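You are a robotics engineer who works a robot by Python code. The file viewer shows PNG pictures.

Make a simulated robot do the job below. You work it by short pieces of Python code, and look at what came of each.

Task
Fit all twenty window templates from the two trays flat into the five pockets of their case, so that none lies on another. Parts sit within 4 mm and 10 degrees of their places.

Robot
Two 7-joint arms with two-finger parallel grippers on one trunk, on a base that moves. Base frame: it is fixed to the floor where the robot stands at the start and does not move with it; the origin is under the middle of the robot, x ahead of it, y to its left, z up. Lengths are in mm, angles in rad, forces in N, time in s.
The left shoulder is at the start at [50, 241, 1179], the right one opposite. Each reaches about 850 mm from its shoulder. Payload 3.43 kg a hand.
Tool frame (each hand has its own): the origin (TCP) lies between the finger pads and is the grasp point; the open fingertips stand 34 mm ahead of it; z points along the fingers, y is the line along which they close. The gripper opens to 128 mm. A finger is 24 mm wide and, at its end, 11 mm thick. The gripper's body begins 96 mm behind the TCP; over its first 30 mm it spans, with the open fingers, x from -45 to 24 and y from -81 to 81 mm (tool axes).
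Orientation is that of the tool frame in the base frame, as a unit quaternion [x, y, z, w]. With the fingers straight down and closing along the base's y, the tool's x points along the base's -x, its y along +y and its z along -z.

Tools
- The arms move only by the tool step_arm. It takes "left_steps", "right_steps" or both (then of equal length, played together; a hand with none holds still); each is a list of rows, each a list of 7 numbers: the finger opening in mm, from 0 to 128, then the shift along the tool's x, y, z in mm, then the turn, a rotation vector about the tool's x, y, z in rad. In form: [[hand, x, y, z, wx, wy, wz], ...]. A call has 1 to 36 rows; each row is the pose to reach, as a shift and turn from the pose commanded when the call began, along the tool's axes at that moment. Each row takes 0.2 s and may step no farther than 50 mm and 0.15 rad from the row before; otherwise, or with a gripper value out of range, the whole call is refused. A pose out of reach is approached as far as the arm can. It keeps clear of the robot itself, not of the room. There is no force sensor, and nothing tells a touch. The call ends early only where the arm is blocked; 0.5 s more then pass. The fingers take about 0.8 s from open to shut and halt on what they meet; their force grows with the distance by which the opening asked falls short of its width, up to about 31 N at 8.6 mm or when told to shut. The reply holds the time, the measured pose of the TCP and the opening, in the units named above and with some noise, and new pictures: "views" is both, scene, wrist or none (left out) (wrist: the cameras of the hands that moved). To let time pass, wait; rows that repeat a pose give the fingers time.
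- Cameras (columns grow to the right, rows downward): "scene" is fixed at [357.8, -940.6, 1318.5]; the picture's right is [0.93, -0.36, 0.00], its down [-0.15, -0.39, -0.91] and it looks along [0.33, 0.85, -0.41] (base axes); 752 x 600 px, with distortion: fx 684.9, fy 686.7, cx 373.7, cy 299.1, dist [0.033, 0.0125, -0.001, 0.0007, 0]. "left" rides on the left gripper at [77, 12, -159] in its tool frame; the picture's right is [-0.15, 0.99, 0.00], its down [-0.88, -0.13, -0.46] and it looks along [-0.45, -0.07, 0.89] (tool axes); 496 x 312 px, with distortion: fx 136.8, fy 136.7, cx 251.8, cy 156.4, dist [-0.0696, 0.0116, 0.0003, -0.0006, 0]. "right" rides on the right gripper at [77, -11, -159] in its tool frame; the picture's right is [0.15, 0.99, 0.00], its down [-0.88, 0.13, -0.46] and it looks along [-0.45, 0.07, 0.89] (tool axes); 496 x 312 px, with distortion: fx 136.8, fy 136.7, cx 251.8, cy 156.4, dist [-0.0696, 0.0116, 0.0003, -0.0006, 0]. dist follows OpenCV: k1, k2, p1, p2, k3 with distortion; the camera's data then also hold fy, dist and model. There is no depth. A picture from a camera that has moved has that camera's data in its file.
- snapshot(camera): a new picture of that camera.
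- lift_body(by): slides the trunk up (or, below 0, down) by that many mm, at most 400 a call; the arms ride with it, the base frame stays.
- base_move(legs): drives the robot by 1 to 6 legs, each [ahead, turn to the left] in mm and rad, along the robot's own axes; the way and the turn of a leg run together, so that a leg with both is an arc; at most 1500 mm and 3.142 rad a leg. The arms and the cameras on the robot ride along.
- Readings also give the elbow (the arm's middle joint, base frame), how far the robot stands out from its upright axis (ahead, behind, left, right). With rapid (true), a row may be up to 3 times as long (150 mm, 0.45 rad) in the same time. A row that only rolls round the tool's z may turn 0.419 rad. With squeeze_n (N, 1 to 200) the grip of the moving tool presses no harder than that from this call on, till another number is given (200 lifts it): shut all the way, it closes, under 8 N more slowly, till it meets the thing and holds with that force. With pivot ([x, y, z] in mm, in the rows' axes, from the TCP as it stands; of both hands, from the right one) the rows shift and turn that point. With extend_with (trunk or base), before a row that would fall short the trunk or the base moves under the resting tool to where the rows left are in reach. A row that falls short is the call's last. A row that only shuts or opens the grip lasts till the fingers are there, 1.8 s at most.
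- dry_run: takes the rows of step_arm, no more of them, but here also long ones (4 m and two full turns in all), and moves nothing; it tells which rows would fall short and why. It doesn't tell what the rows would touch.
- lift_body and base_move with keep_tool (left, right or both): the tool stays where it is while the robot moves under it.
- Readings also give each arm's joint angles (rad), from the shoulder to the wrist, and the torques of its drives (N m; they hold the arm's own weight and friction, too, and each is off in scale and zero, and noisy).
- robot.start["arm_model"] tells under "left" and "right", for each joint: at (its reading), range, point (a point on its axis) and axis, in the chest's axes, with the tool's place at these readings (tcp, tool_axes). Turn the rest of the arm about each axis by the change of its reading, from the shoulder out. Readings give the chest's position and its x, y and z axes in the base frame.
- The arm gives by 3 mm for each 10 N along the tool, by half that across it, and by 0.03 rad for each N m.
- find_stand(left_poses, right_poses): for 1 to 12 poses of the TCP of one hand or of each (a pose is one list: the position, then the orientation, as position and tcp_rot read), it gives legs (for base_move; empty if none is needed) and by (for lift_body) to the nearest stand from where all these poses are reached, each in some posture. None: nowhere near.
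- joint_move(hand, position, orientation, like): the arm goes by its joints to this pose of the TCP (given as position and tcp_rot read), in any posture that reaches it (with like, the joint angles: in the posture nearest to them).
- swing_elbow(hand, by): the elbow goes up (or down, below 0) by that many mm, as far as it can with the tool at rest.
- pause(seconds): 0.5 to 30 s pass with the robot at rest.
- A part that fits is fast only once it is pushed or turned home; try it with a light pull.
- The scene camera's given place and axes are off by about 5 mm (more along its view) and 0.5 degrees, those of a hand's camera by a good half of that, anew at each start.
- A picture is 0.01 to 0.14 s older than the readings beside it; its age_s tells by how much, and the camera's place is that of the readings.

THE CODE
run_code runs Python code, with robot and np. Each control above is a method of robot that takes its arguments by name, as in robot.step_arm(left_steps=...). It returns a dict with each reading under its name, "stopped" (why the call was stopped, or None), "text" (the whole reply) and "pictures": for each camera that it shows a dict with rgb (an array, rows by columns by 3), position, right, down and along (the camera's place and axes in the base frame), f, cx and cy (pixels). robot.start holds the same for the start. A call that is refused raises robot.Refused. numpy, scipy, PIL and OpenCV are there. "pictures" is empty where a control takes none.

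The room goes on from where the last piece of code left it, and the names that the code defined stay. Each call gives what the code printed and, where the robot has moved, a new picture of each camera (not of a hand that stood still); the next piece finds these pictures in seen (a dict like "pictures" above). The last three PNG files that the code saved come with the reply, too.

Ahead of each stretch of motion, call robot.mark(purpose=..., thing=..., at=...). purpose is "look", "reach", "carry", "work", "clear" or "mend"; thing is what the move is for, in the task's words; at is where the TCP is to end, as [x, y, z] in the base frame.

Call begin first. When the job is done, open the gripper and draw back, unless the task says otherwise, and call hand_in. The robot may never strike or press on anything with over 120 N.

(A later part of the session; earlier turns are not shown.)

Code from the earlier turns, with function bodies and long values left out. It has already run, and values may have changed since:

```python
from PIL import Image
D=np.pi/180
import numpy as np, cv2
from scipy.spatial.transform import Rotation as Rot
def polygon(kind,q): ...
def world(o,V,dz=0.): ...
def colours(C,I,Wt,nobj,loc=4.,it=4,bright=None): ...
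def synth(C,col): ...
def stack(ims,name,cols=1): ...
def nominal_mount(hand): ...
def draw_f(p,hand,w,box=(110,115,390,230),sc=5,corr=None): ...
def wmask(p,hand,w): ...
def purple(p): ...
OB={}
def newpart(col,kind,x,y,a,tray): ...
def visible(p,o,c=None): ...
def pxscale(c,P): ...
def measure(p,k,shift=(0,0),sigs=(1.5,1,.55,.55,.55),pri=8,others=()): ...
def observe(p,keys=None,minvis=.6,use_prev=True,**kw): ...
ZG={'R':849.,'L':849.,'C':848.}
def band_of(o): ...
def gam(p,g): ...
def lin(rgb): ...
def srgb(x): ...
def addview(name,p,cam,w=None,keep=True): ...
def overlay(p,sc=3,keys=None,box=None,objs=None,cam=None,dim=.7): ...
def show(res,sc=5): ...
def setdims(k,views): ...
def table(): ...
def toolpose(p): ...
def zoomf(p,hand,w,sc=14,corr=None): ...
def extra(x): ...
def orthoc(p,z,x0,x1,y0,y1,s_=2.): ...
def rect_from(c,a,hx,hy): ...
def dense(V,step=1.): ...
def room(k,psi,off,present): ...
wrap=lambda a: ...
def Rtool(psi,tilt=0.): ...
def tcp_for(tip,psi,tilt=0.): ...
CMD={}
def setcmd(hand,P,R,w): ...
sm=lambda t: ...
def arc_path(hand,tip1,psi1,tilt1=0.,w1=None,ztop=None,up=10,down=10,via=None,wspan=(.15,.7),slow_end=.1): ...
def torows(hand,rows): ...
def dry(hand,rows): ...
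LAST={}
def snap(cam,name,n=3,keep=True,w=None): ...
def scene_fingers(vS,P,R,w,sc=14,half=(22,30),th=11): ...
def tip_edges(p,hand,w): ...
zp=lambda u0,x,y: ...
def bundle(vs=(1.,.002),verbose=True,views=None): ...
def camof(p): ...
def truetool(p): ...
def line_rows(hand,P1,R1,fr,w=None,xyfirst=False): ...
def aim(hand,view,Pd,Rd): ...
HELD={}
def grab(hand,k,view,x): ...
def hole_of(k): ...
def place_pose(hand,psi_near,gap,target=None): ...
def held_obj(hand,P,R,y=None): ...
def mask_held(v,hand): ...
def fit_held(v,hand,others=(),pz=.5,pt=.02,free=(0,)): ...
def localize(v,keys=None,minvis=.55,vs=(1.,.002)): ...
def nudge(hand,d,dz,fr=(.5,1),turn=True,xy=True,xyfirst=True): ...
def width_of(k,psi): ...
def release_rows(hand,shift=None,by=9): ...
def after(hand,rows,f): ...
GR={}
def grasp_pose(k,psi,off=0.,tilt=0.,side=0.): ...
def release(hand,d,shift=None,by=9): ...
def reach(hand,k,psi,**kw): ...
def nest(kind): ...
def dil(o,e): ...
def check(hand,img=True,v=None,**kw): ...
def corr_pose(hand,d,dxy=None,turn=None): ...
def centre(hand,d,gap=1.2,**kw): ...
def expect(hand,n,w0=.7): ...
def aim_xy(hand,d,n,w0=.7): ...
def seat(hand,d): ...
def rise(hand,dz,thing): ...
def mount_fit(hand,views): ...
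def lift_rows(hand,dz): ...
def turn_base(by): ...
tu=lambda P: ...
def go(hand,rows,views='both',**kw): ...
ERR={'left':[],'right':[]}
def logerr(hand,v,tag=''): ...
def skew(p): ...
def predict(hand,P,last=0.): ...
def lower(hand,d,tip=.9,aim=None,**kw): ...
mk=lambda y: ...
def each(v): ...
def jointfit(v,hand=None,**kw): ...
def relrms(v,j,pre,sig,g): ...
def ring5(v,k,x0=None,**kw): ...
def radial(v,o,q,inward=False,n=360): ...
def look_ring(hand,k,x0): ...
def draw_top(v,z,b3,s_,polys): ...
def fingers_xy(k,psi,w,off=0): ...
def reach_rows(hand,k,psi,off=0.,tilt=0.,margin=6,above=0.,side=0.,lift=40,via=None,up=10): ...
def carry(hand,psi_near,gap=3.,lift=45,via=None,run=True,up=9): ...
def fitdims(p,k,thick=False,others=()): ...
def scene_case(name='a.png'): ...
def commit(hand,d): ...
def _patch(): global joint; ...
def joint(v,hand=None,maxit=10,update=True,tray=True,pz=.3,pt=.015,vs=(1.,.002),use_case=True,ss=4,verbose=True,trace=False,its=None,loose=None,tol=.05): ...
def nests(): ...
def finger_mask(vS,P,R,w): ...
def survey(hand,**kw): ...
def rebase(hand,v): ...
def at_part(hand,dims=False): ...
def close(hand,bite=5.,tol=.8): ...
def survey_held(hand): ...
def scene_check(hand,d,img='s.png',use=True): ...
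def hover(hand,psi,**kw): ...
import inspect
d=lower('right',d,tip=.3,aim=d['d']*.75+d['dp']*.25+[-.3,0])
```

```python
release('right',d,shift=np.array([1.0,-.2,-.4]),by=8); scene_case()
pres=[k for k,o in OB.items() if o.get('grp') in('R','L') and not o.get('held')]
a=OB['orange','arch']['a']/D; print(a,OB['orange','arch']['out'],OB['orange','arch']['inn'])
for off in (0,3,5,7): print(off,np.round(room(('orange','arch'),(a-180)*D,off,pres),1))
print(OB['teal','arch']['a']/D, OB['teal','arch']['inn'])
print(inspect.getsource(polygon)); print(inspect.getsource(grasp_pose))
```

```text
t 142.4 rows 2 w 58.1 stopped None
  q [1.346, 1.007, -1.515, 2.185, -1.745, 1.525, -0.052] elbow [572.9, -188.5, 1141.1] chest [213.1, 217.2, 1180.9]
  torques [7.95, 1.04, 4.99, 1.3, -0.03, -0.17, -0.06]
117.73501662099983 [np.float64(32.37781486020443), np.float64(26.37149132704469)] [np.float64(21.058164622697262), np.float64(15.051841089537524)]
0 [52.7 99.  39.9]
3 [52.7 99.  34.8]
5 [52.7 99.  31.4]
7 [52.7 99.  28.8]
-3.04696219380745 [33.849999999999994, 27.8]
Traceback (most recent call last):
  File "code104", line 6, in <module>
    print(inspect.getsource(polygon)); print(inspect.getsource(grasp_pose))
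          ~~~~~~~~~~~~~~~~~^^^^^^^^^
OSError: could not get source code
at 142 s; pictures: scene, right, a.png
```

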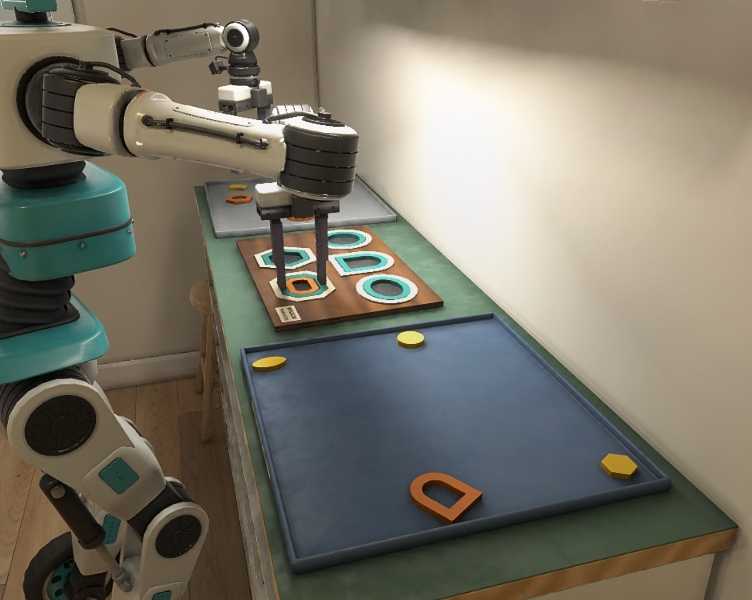

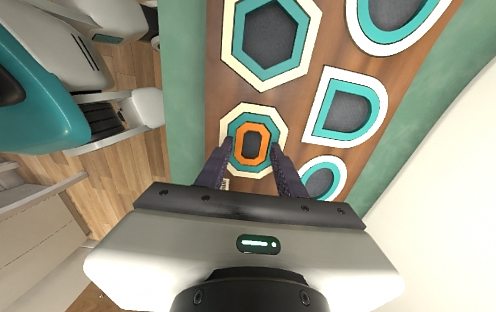

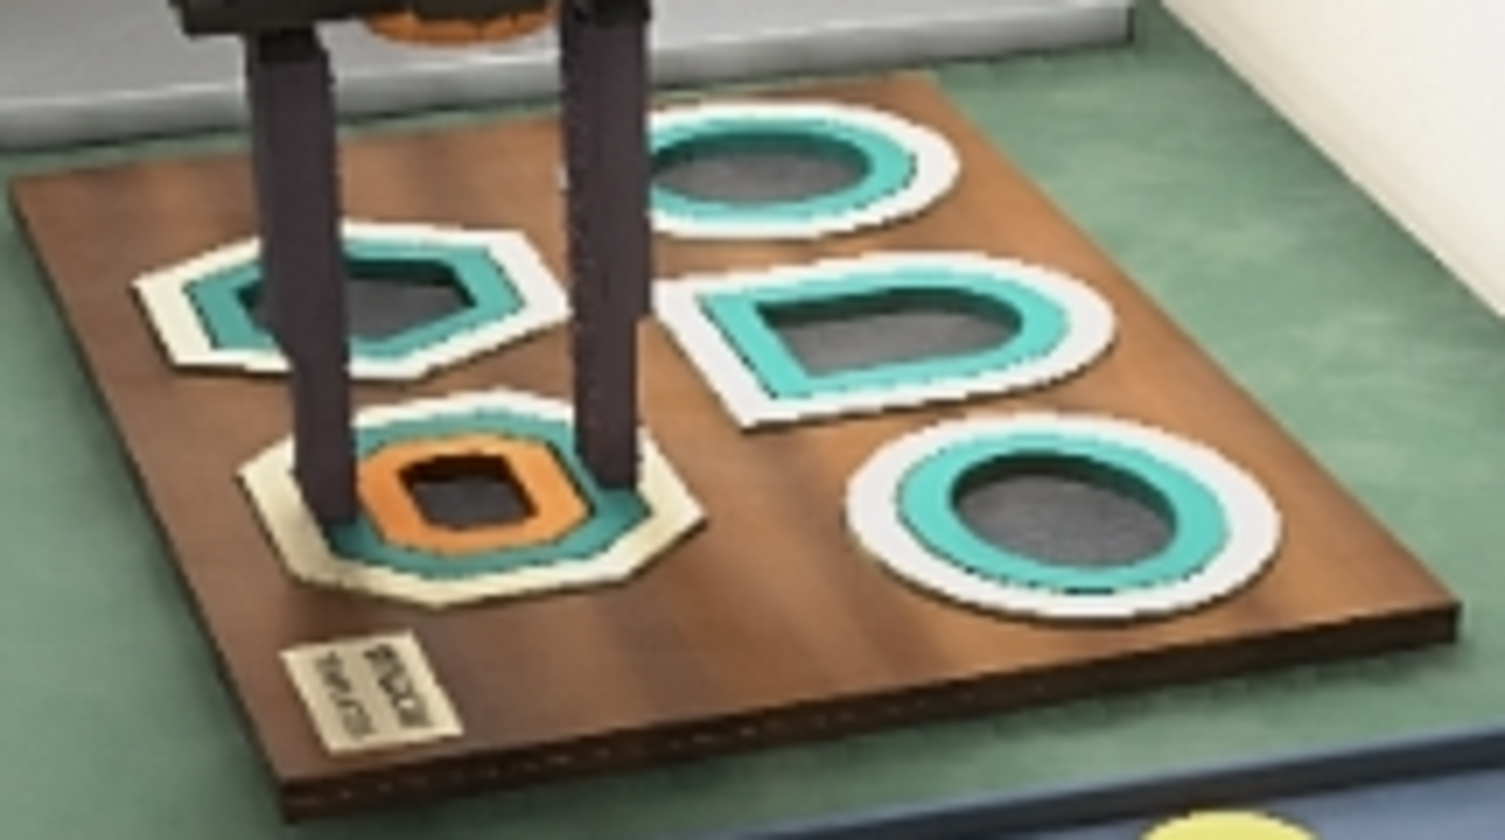

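```python
v=reach('right',('orange','arch'),OB['orange','arch']['a']-180*D,off=4)
```

```text
t 146.4 rows 18 w 65.5 stopped None | tcp [ 612.5 -455.7  884. ] err [ 0.08 -0.15 -0.83] rot err [ 4.4 -0.9 -1. ] read-cam [-0.1 -1.2 -0.1]
  q [1.395, 1.838, -1.7, 1.101, -1.386, 1.33, -2.522] elbow [361.0, -308.2, 1189.2] chest [213.5, 217.7, 1180.8]
  torques [0.02, 3.21, 5.62, -0.04, 0.0, -0.14, -0.01]
  R66: 1 groups adj [-1.2  0.4 -0.1 -0.  -1.3 -0.7] sd [0.42 0.35 0.35] its 7 last 0.14 moved {}
  true-cmd [-0.93 -1.29 -0.58] [ 3.5  0.3 -0.9]
  size [32.38 26.37] 11.32 -> [32.35 26.29] 11.17 at [-0.08  0.26]
  to grasp (tool axes) [-0.07  2.69  0.38] rot [-3.5 -0.3  0.9]
at 146 s; pictures: scene, right, g.png
```

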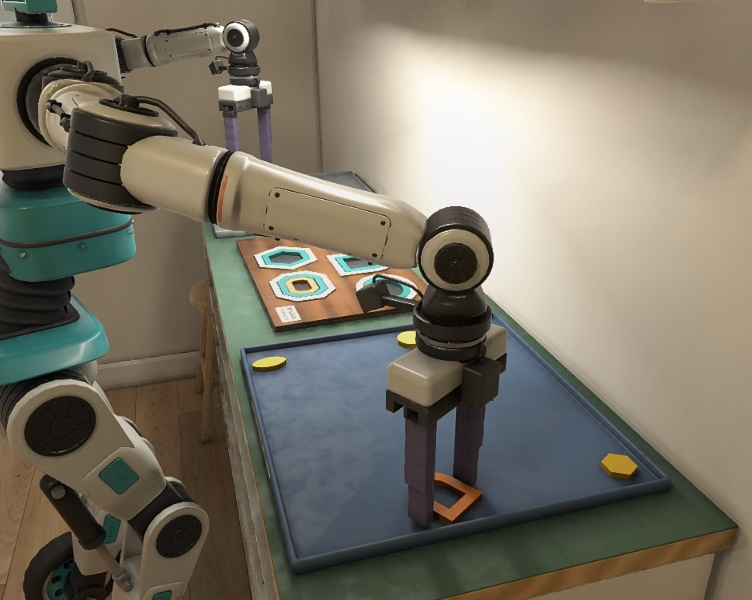

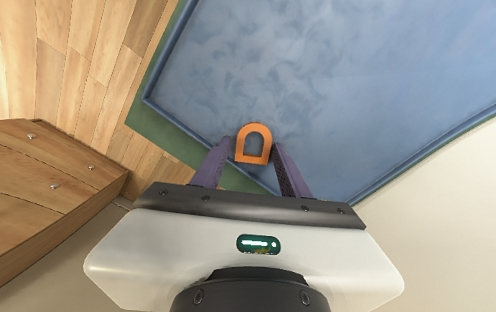

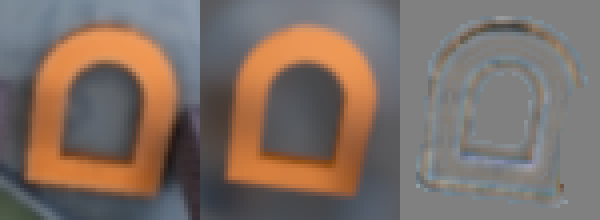

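```python
v=close('right')
```

```text
t 147.2 rows 2 w 52.4 stopped None | tcp [ 615.8 -455.9  883.5] err [ 1.48 -1.24 -0.97] rot err [ 2.6  0.4 -2.1] read-cam [-0.6 -0.3 -0.3]
  q [1.393, 1.831, -1.696, 1.1, -1.388, 1.33, -2.517] elbow [362.3, -307.2, 1187.4] chest [213.6, 217.7, 1180.8]
  torques [0.65, 2.71, 5.53, -0.66, 0.11, -0.1, -0.03]
  R67: 1 groups adj [-0.9 -0.3 -0.9 -0.2 -0.7  0.2] sd [0.47 0.42 0.31] its 7 last 0.32 moved {('orange', 'arch'): [0.83, -0.36, 2.78]}
  true-cmd [ 0.3  -1.37 -0.28] [ 2.1  0.6 -2.6]
in hand [ 3.86  0.03 30.59] tips below top 3.42
  width 52.9 read 52.4 part moved [ 0.83 -0.36]
at 147 s; pictures: scene, right
```

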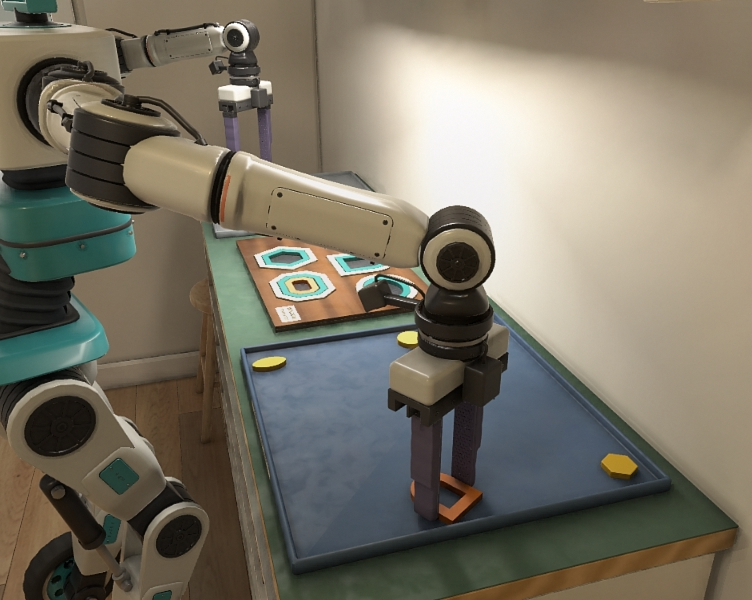

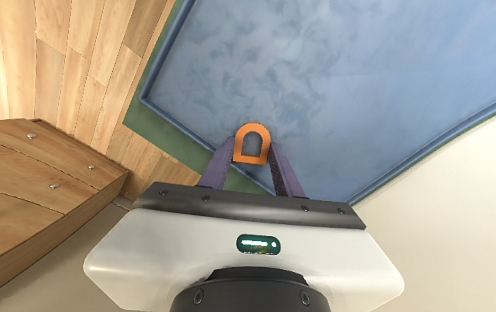

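```python
d=hover('right',-183*D)
```

```text
t 151.6 rows 20 w 52.4 stopped None | tcp [757.5 174.2 895. ] err [ 1.33  1.35 -1.14] rot err [ 1.3 -3.4  1.9] read-cam [ 0.7 -0.   1.3]
  q [1.398, 0.67, -1.487, 1.56, -1.709, 1.543, 1.234] elbow [625.3, -95.7, 1141.1] chest [214.4, 217.0, 1185.1]
  torques [13.33, -0.36, 6.21, 1.19, 0.06, -0.07, -0.07]
  R68: 6 groups adj [-0.6  0.6  0.5 -0.   1.4 -1.3] sd [0.06 0.06 0.05] its 10 last 0.06 moved {('cream', 'circle'): [0.83, 0.01, 0.0], ('teal', 'circle'): [0.45, 0.13, 0.0], ('cream', 'oval'): [0.25, 0.54, -4.14], ('teal', 'oval'): [0.13, 0.51, 8.23], ('teal', 'arch'): [-0.36, -0.49, -2.24], ('yellow', 'circle'): [0.18, 0.41, 0.0], ('orange', 'circle'): [-0.5, -0.75, 0.0], 'case': [-0.15, 0.42, 1.69]}
  to hole [-0.84 -1.63] (pocket [-0.73 -0.73]) turn -7.9 mrad; bottom 1.54 over rim; tips 5.53; part tilt [-17.   1.] slip [-0.058 -0.059 -0.13   0.002 -0.018 -0.15 ] [24s]
  true-cmd [ 0.54  1.58 -1.3 ] [ 0.7 -3.4  3.7]
  scene: nest [0.72 0.25] held lateral -0.05 lower by -1.15 sd [0.09 0.06] n 1349.0
  -> to hole [-1.13 -1.66] bottom 2.29
at 152 s; pictures: scene, right, h.png, s.png
```

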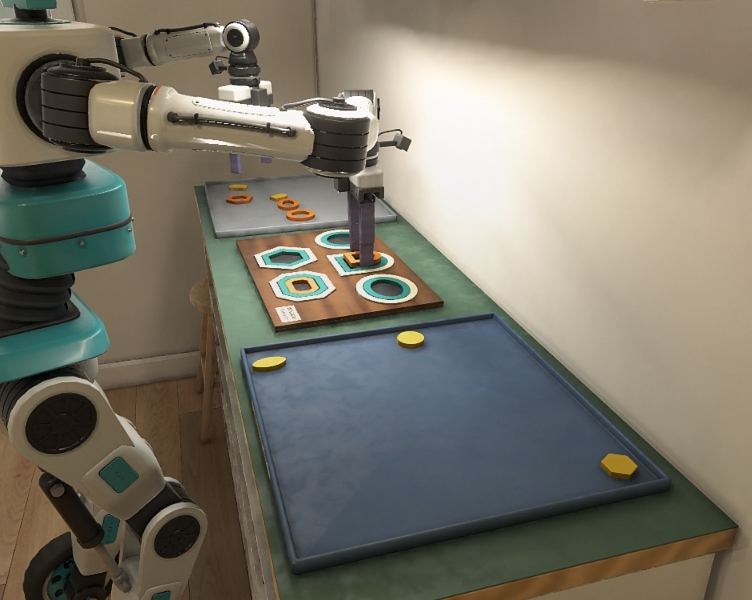

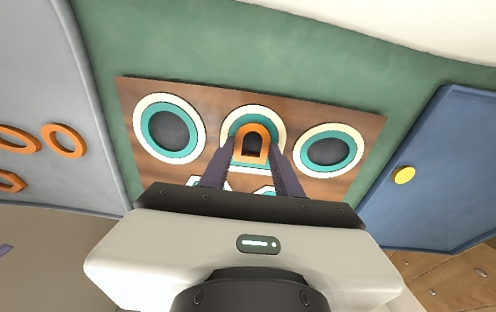

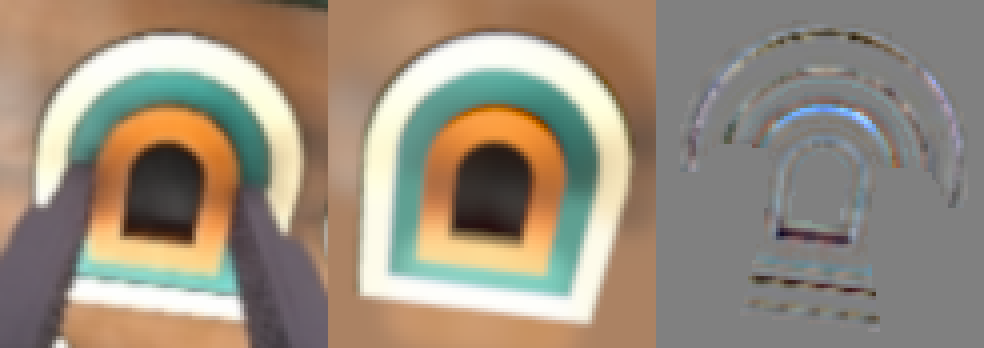

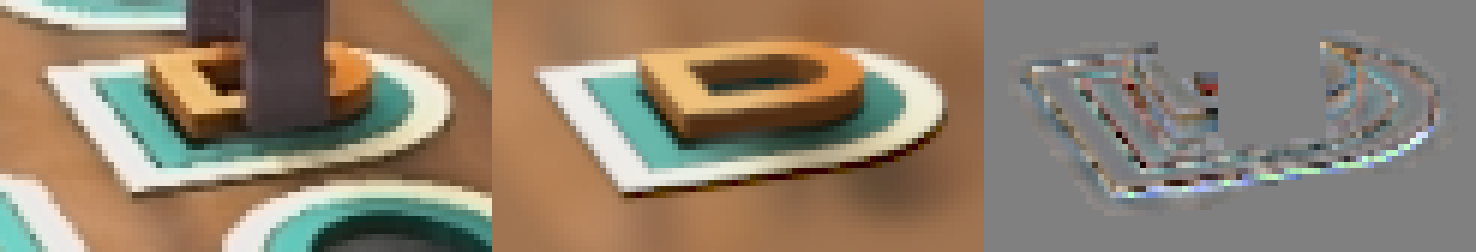

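```python
print(predict('right',CMD['right']['P'],last=.3), ERR['right'][-1][1])
d=lower('right',d,tip=.9,aim=np.array([-1.05,-1.55]))
```

```text
[ 0.33328339  1.07553097 -0.52108594] [ 0.54138747  1.58030938 -1.30054346]
  shift [-0.84 -1.05  0.  ] -5.41
t 152.5 rows 3 w 52.4 stopped None | tcp [756.1 171.  890.1] err [ 0.74 -0.85 -0.66] rot err [ 1.8 -3.8  2.2] read-cam [ 0.1 -0.2  1.1]
  q [1.389, 0.681, -1.491, 1.573, -1.716, 1.534, 1.236] elbow [626.1, -99.4, 1141.3] chest [214.4, 217.0, 1185.1]
  torques [12.47, 0.85, 6.4, 1.85, 0.02, -0.14, -0.08]
  R69: 6 groups adj [-1.1  0.1  0.3 -1.7  1.8 -0.8] sd [0.07 0.06 0.05] its 10 last 0.12 moved {('yellow', 'circle'): [-0.01, 0.4, 0.0], ('orange', 'circle'): [0.1, -0.39, 0.0]}
  to hole [0.64 1.03] (pocket [0.61 2.13]) turn -6.8 mrad; bottom -2.67 over rim; tips 0.69; part tilt [-15.   1.] slip [-0.254  0.065  0.066 -0.001  0.003 -0.276] [24s]
  true-cmd [ 0.04 -0.21 -0.74] [ 0.6 -2.3  3.8]
at 153 s; pictures: scene, right, h.png
```

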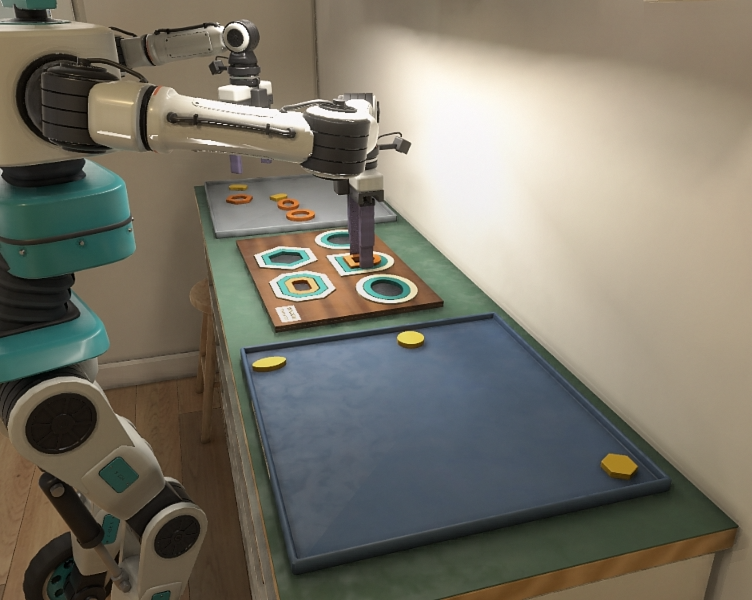

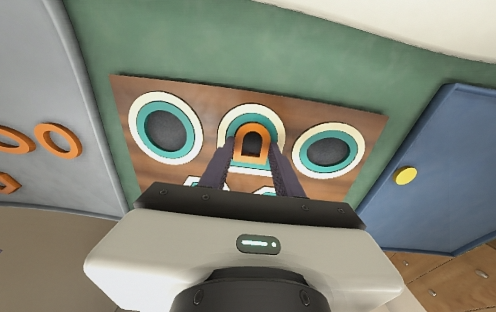

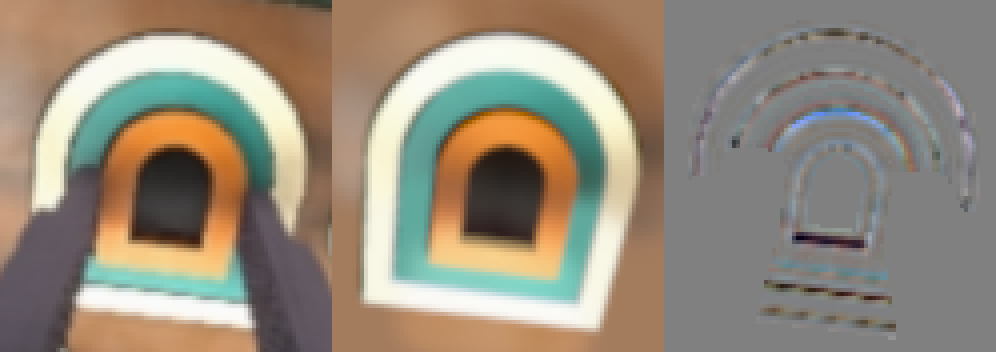

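```python
release('right',d,shift=np.array([.3,1.1,0]),by=8); scene_case()
pres=[k for k,o in OB.items() if o.get('grp') in('R','L') and not o.get('held')]
for ps in (-30,-45,-55,-70,-90): print(ps,np.round(room(('orange','circle'),ps*D,0,pres),1))
print(LAST['r']['text'])
```

```text
t 153.4 rows 2 w 60.7 stopped None
  q [1.391, 0.675, -1.489, 1.569, -1.714, 1.536, 1.237] elbow [619.6, -99.2, 1141.7] chest [214.4, 217.0, 1185.1]
  torques [12.97, -0.21, 6.36, 1.17, 0.05, -0.1, -0.13]
-30 [65.  99.  39.2]
-45 [65.  99.  48.9]
-55 [65.  99.  61.5]
-70 [65. 99. 99.]
-90 [65. 99. 99.]
t: 153.4
left_position: [642.3, 561.6, 987.6]
left_tcp_rot: [0.414, 0.91, -0.001, -0.002]
left_width: 97.7
left_joint angles: [1.55, 0.679, -1.415, 1.552, 1.553, -1.714, -0.276]
left_joint torques: [20.39, -0.3, 4.34, -0.02, 0.03, -0.11, 0.06]
left_elbow: [379.7, 706.3, 1182.3]
right_position: [755.2, 173.5, 892.1]
right_tcp_rot: [1.0, -0.027, 0.002, 0.0]
right_width: 60.7
right_joint angles: [1.391, 0.675, -1.489, 1.569, -1.714, 1.536, 1.237]
right_joint torques: [12.97, -0.21, 6.36, 1.17, 0.05, -0.1, -0.13]
right_elbow: [619.6, -99.2, 1141.7]
right joints allow a turn about the tool's z of: [1.745, -4.189]
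trunk travel left (down, up): [-353.0, 48.0]
robot x, y, heading: [214.2, 218.2, 0.292]
stands out: [603.0, 280.0, 487.0, 484.0]
chest position: [214.4, 217.0, 1185.1]
chest axes: [[0.9571, 0.2899, 0.0], [-0.2899, 0.9571, 0.0], [0.0, 0.0, 1.0]]
at 153 s; pictures: scene, right, a.png
```

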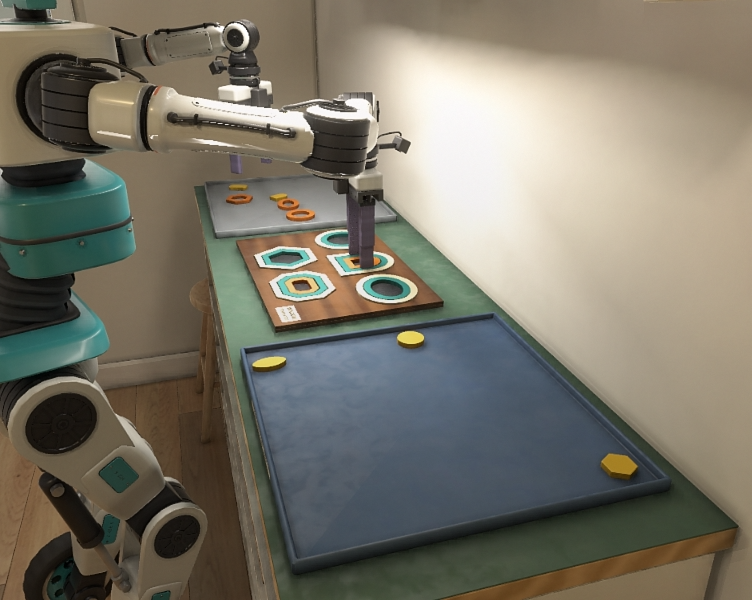

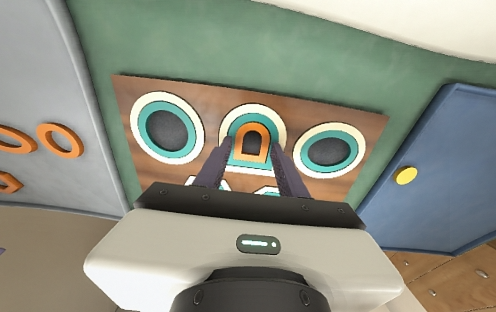

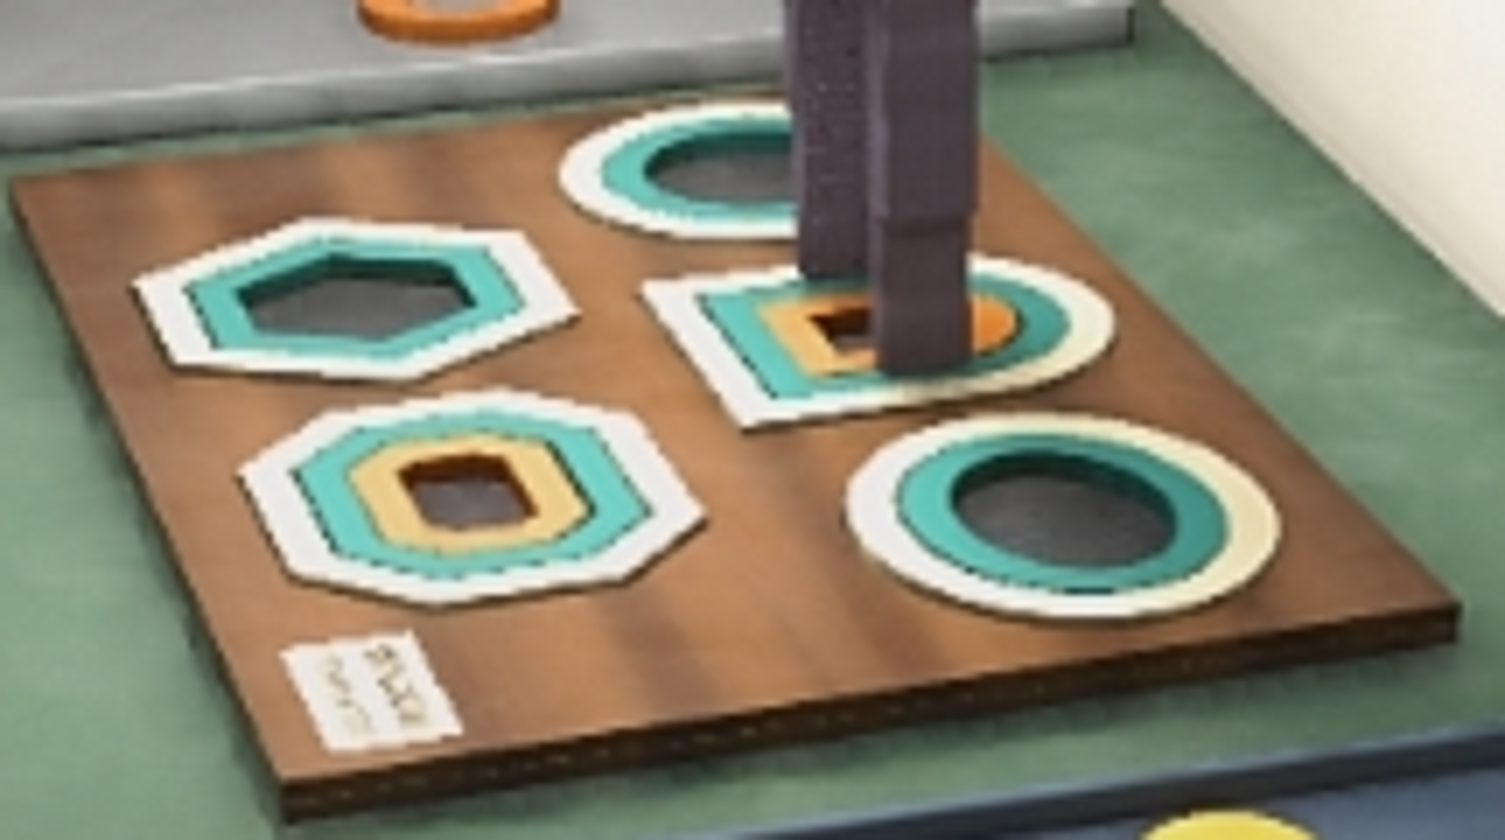

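```python
print(OB['yellow','oval']['out'], OB['yellow','oval']['a']/D)
B=np.array([214.2,217.5]); q=Rot.from_euler('z',.62).apply(np.r_[OB['yellow','oval']['p'][:2]-B,0])[:2]+B; ps=OB['yellow','oval']['a']-np.pi+.62; print(q,ps/D)
rows=arc_path('right',np.r_[q,965.],ps,0.,w1=45.,ztop=965,up=14,down=0); print(dry('right',rows),len(rows)); print([r[1].round(0).tolist() for r in rows])
```

```text
[np.float64(23.57775736229645), np.float64(12.666957691863791), 38.099999999999994] 1.1294345962993582
[653.75539042 110.75293868] -143.34718210558958
every row is in reach 11
[[756.0, 173.0, 897.0], [755.0, 173.0, 915.0], [751.0, 170.0, 944.0], [736.0, 161.0, 978.0], [718.0, 150.0, 993.0], [699.0, 139.0, 1000.0], [683.0, 129.0, 1002.0], [670.0, 121.0, 1002.0], [661.0, 115.0, 1001.0], [656.0, 112.0, 999.0], [654.0, 111.0, 999.0]]
at 153 s; pictures: scene
```

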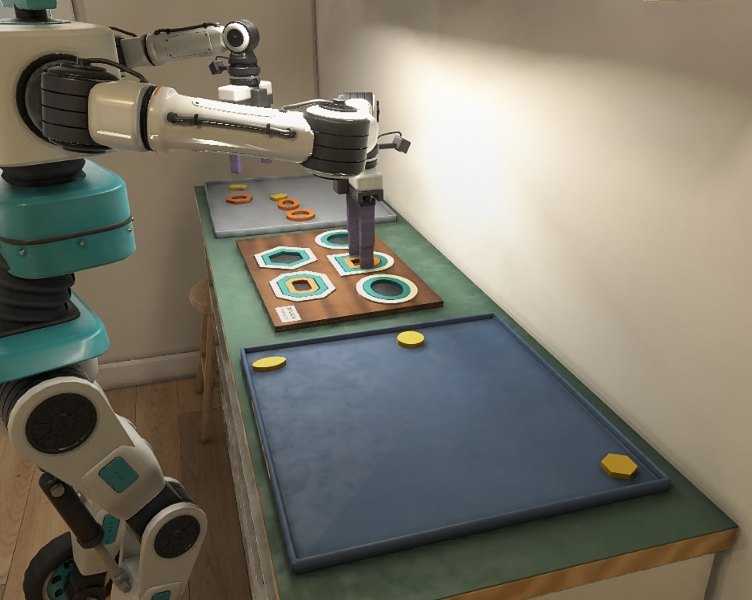

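```python
robot.mark(purpose='clear',thing='orange arch window template',at=[float(x) for x in rows[-1][1]])
go('right',rows)
v,J=survey('right'); logerr('right',v); nests()
v=reach('left',('orange','circle'),-52*D,up=0,lift=60)
```

```text
t 156.0 rows 11 w 45.3 stopped None | tcp [653.4 110.  999.9] err [-0.32 -0.75  0.91] rot err [ 4.3 -2.9  1.6] read-cam [0.4 0.8 0.6]
  q [1.525, 0.972, -1.339, 2.084, -1.499, 1.747, 0.77] elbow [586.8, -176.2, 1177.7] chest [214.3, 216.9, 1185.1]
  torques [10.11, 0.08, 6.14, 0.08, 0.0, -0.01, -0.1]
  R70: 8 groups adj [-0.7 -0.5  0.3 -0.4 -0.2 -0. ] sd [0.05 0.06 0.06] its 10 last 0.09 moved {('teal', 'circle'): [0.15, 0.55, 0.0], ('cream', 'oval'): [-0.17, -0.36, 13.09], ('orange', 'oct'): [-0.6, 0.29, 4.88], ('cream', 'arch'): [0.35, 0.11, -0.66], ('teal', 'arch'): [0.31, -0.21, 2.85], ('orange', 'arch'): [-0.15, 1.07, -4.25], ('yellow', 'circle'): [-0.06, -0.35, 0.0], 'case': [-0.54, 0.31, 1.72]}
  true-cmd [-0.72 -0.05  0.42] [ 4.2 -2.5  1.5]
circle [('cream', [-0.53, 0.01], None), ('teal', [-0.48, 1.05], None)]
oval [('cream', [0.01, 0.67], 0.8), ('teal', [0.93, 1.67], 0.2)]
hex [('cream', [0.05, -0.4], 0.3), ('teal', [-0.08, -0.99], 0.4)]
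oct [('cream', [-0.69, 0.0], -0.0), ('teal', [-0.49, -0.74], -0.1), ('orange', [-1.37, 0.03], 0.0)]
arch [('cream', [-0.16, -0.33], 0.1), ('teal', [0.35, -1.31], -0.0), ('orange', [-0.46, 0.04], -0.1)]
t 157.9 rows 8 w 76.4 stopped None | tcp [730.6 506.8 884.5] err [-1.05  0.27  0.78] rot err [ 1.7  0.4 -0.7] read-cam [ 0.2 -0.4  0.8]
  q [1.403, 0.312, -1.475, 1.072, 1.408, -1.534, -0.447] elbow [451.6, 619.8, 1136.0] chest [214.4, 217.1, 1185.1]
  torques [23.68, 0.14, 3.69, 0.95, -0.05, 0.01, 0.09]
  L71: 3 groups adj [-1.2  1.4 -1.5  0.1  1.5  0.5] sd [0.15 0.16 0.14] its 7 last 0.07 moved {('orange', 'oval'): [-0.14, -0.43, -3.48]}
  true-cmd [-1.55 -0.67  2.71] [ 2.6 -0.8 -0.4]
  size [32.51] 11.75 -> [32.38] 11.21 at [-0.05 -0.09]
  to grasp (tool axes) [-0.45  1.7   2.74] rot [-2.6  0.8  0.4]
at 158 s; pictures: scene, right, left, g.png
```

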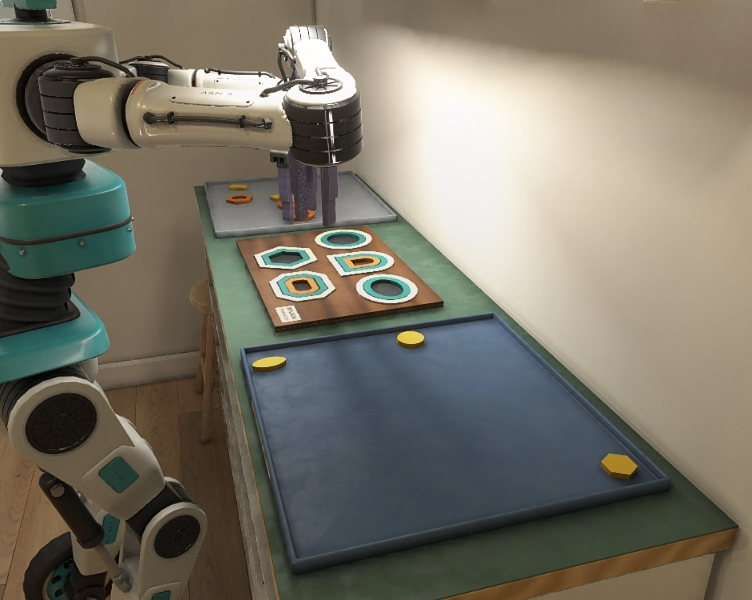

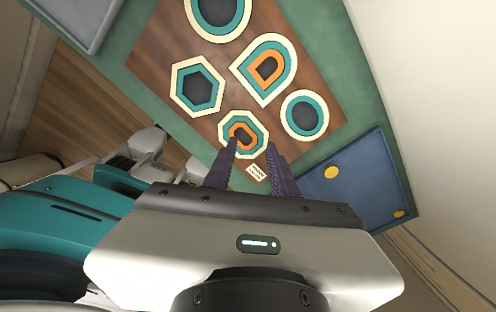

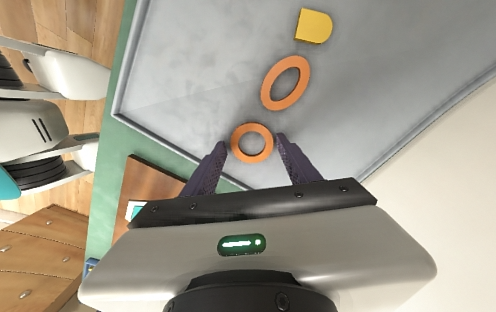

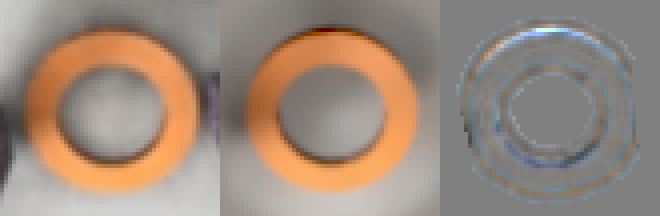

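```python
o=OB['orange','circle']; o['out']=[32.3]; o['inn']=[21.15]
v=at_part('left')
```

```text
L72: 3 groups adj [-1.1  1.6 -1.5  0.7  1.7 -0.4] sd [0.14 0.15 0.15] its 7 last 0.07 moved {}
  true-cmd [-1.45 -0.66  2.78] [ 3.  -0.4  0.5]
  size [32.3] 11.15 -> [32.37] 11.19 at [-0.05 -0.11]
  to grasp (tool axes) [-0.44  1.69  2.81] rot [-3.   0.4 -0.5]
at 158 s; pictures: g.png
```

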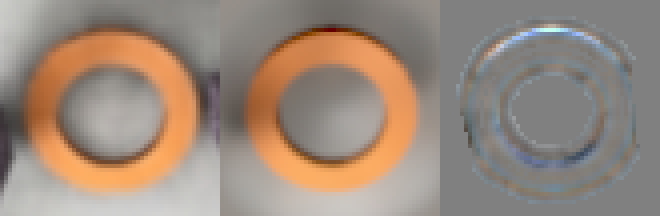

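```python
GR['left']['e'][2]*=.88
v=close('left')
```

```text
t 158.8 rows 2 w 63.5 stopped None | tcp [732.4 508.2 883.9] err [-0.54  1.07  2.19] rot err [ 1.4  0.  -0.2] read-cam [-0.9 -1.  -0.4]
  q [1.4, 0.307, -1.477, 1.061, 1.407, -1.529, -0.452] elbow [452.2, 618.3, 1136.4] chest [214.4, 217.0, 1185.1]
  torques [23.65, 0.11, 3.73, 0.73, 0.04, -0.12, 0.04]
  L73: 3 groups adj [-1.7  1.6  0.2  1.5  0.6  0.8] sd [0.15 0.16 0.15] its 7 last 0.18 moved {('orange', 'circle'): [-0.07, -0.35, 0.0]}
  true-cmd [-1.31 -0.82  2.67] [ 3.2  0.  -0.6]
in hand [-0.19 -0.   30.92] tips below top 3.08
  width 64.6 read 63.5 part moved [-0.07 -0.35]
at 159 s; pictures: scene, left
```

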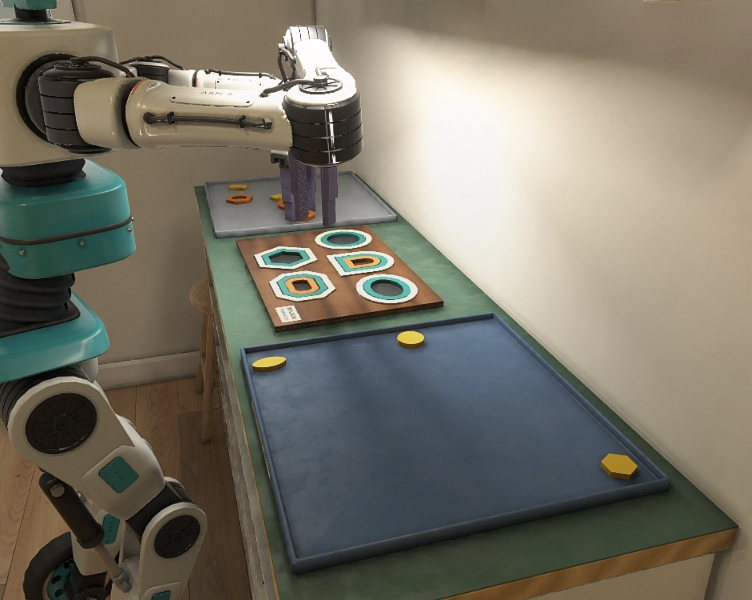

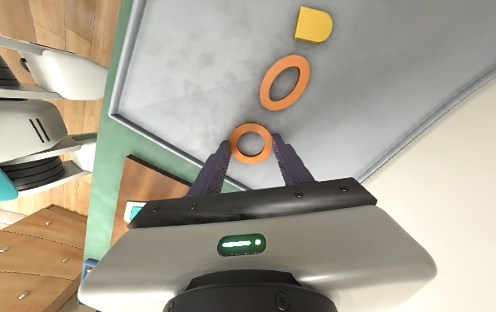

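```python
q=Rot.from_euler('z',.615).apply(np.r_[OB['teal','circle']['p'][:2]-B,0])[:2]+B
rows=arc_path('left',np.r_[q,ZG['R']+42],CMD['left']['psi'],0.,ztop=ZG['R']+42,up=10,down=0); t=dry('left',rows); print(t,q,len(rows))
if t=='every row is in reach':
    robot.mark(purpose='carry',thing='orange circle window template',at=[766.,306.,ZG['R']+76.])
    go('left',rows,views='none'); r_=turn_base(-.60)
```

```text
every row is in reach [613.18859037 608.26566   ] 9
t 160.9 rows 9 w 63.5 stopped None
  q [1.45, 0.838, -1.452, 1.641, 1.496, -1.607, -0.405] elbow [339.7, 734.3, 1158.1] chest [215.4, 216.9, 1182.0]
  torques [18.46, 0.05, 4.49, 0.01, 0.05, -0.12, 0.02]
t: 163.3
left_position: [764.0, 307.4, 931.0]
left_tcp_rot: [0.689, 0.725, 0.0, -0.002]
left_width: 63.5
left_joint angles: [1.449, 0.838, -1.45, 1.641, 1.494, -1.607, -0.405]
left_joint torques: [19.61, -0.03, 4.38, 0.02, -0.01, -0.15, 0.06]
left_elbow: [614.2, 566.8, 1156.9]
right_position: [513.7, -121.5, 999.6]
right_tcp_rot: [1.0, 0.013, 0.002, -0.001]
right_width: 45.3
right_joint angles: [1.552, 0.97, -1.361, 2.077, -1.485, 1.742, 0.768]
right_joint torques: [10.43, -0.28, 5.82, 0.08, 0.04, -0.12, -0.08]
right_elbow: [288.3, -320.4, 1181.8]
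trunk travel left (down, up): [-353.0, 48.0]
robot x, y, heading: [213.2, 219.2, -0.317]
stands out: [564.0, 280.0, 524.0, 550.0]
chest position: [215.4, 216.7, 1182.0]
chest axes: [[0.9498, -0.3127, 0.0], [0.3127, 0.9498, 0.0001], [0.0, -0.0001, 1.0]]
left rides to [765.8 308.4 929.6] read [764.0, 307.4, 931.0]
right rides to [ 513.2 -122.1  999. ] read [513.7, -121.5, 999.6]
at 163 s; pictures: scene, right, left
```

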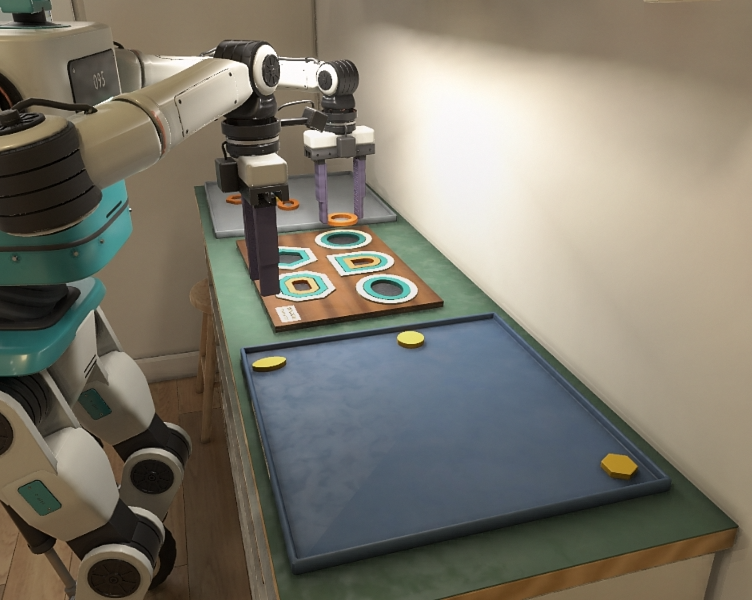

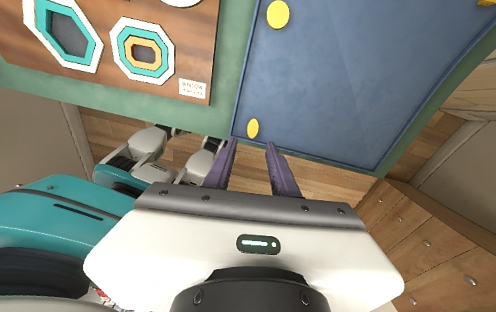

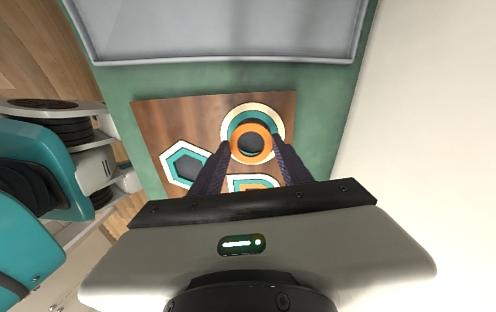

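```python
v=survey_held('left'); rebase('left',v)
v2,J=survey('right',use_case=False); rebase('right',v2)
print(CMD['left']['P'],CMD['left']['psi']/D,CMD['right']['P'],CMD['right']['psi']/D)
```

```text
L74: 4 groups adj [ 0.  -0.2  0.  -0.7 -0.9 -0.3] sd [0.08 0.07 0.1 ] its 7 last 0.11 moved {('cream', 'circle'): [0.65, 0.76, 0.0], ('cream', 'hex'): [0.16, 0.33, -4.27], ('teal', 'hex'): [0.33, 0.09, -1.93], 'case': [-0.36, 0.64, 0.78]}
  rebase [-2.3  -0.75 -0.97] [ 0.3  2.  -1.5]
  R75: 4 groups adj [0.6 0.2 0.2 3.4 0.6 0.2] sd [0.08 0.08 0.09] its 10 last 0.05 moved {('teal', 'hex'): [-0.23, 0.4, 1.9], ('cream', 'oct'): [0.09, 0.47, -1.08], ('teal', 'oct'): [-0.07, 0.97, -3.51], ('yellow', 'circle'): [-0.12, -0.62, 0.0]}
  rebase [ 0.   -0.57  0.47] [ 2.  -6.6  1.2]
[763.54986244 307.66136095 928.6623612 ] -87.07420533492223 [ 513.16201023 -122.63751412  999.47253923] -178.4213874405118
at 163 s; pictures: none, as the robot has not moved
```

```python
d=hover('left',CMD['left']['psi'],gap=2.5,lift=22,up=0)
```

```text
t 164.3 rows 4 w 63.5 stopped None | tcp [763.9 306.1 896.3] err [-1.75 -0.74  0.04] rot err [-0.3  2.3 -0.5] read-cam [1.7 0.5 1.6]
  q [1.393, 0.827, -1.47, 1.621, 1.45, -1.548, -0.412] elbow [615.6, 563.4, 1143.3] chest [215.4, 216.9, 1182.0]
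  torques [18.64, 0.2, 4.36, 0.24, 0.09, -0.07, 0.03]
  L76: 3 groups adj [ 0.4  0.  -0.2  1.4  0.4 -1.2] sd [0.11 0.08 0.09] its 10 last 0.08 moved {('teal', 'circle'): [0.4, 0.35, 0.0], ('cream', 'hex'): [0.32, 0.12, 2.09], 'case': [-0.4, 0.66, 2.27]}
  to hole [1.6  1.03] (pocket [ 1.54 -0.5 ]) turn 0.0 mrad; bottom 2.72 over rim; tips 7.04; part tilt [-0. -6.] slip [-0.203  0.097 -0.12   0.    -0.004 -0.11 ] [16s]
  true-cmd [-1.25 -0.52  0.1 ] [1.2 2.4 0.7]
  scene: nest [ 0.4  -0.37] held lateral -0.2 lower by -2.83 sd [0.1  0.04] n 1156.0
at 164 s; pictures: scene, left, h.png, s.png
```

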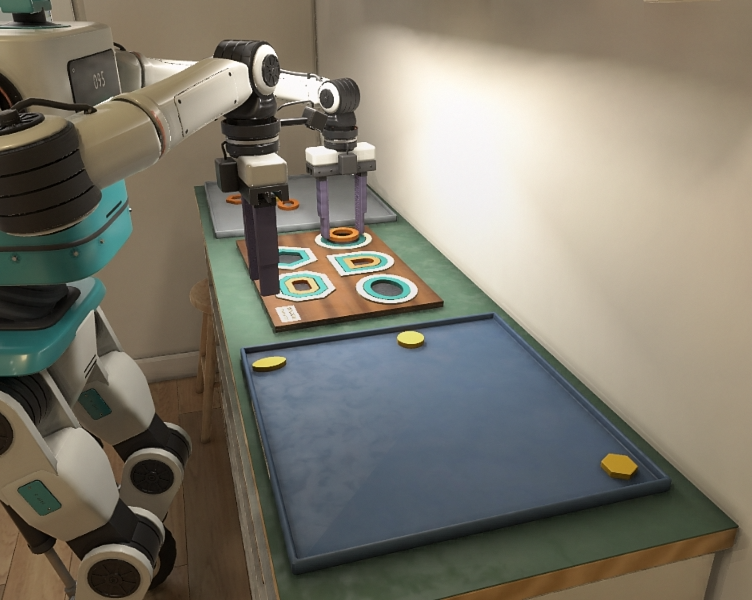

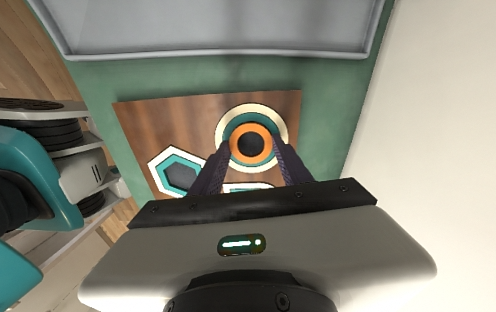

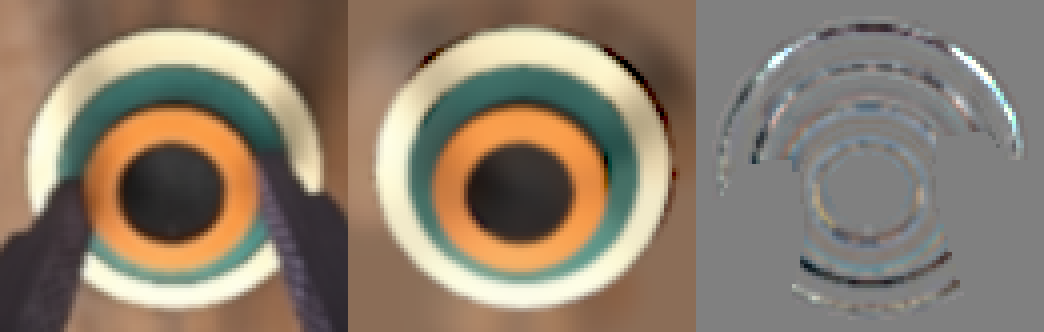

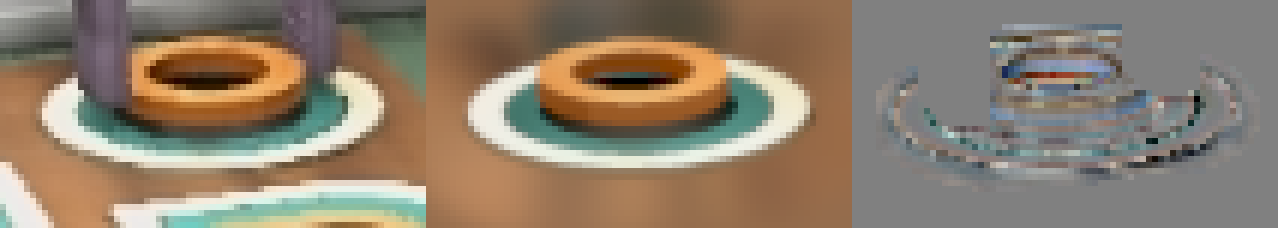

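```python
def overlay(hand,d,name='o.png',half=(42,24),Z=14,shift=(0,0,0)):
    vS=snap('scene','s',n=8,keep=False); c=camof(vS); ob=d['ob']; k=HELD[hand]['k']; P,R=truetool(d['v']); w=d['v']['w']
    u0=np.round(c.proj(ob['p'][None])[0]).astype(int); x0,y0=u0[0]-half[0],u0[1]-half[1]
    im=np.clip(vS['rgb'],0,255).astype(np.uint8)[y0:y0+2*half[1],x0:x0+2*half[0]]; im=cv2.resize(im,None,fx=Z,fy=Z,interpolation=cv2.INTER_CUBIC); im0=im.copy()
    def dr(X,col,closed=True): cv2.polylines(im,[np.round(((c.proj(X+shift)-[x0,y0]+.5)*Z-.5)*16).astype(np.int32)],closed,col,1,cv2.LINE_AA,4)
    for key in ('out','inn'):
        if ob.get(key) is not None: dr(world(ob,polygon(ob['kind'],ob[key])),(0,0,255))
    for j in nest(k[1])[1:]:
        o=OB[j]; dr(world(o,polygon(o['kind'],o['out'])),(255,0,255))
    for sg in(-1,1): dr(np.array([P+R@[x_,sg*(w/2+y_),34] for x_,y_ in((-12,0),(12,0),(12,11),(-12,11))]),(255,255,0))
    Image.fromarray(np.vstack([im0,im])).save(name)
from PIL import Image
overlay('left',d)
```

```text
at 164 s; pictures: o.png
```

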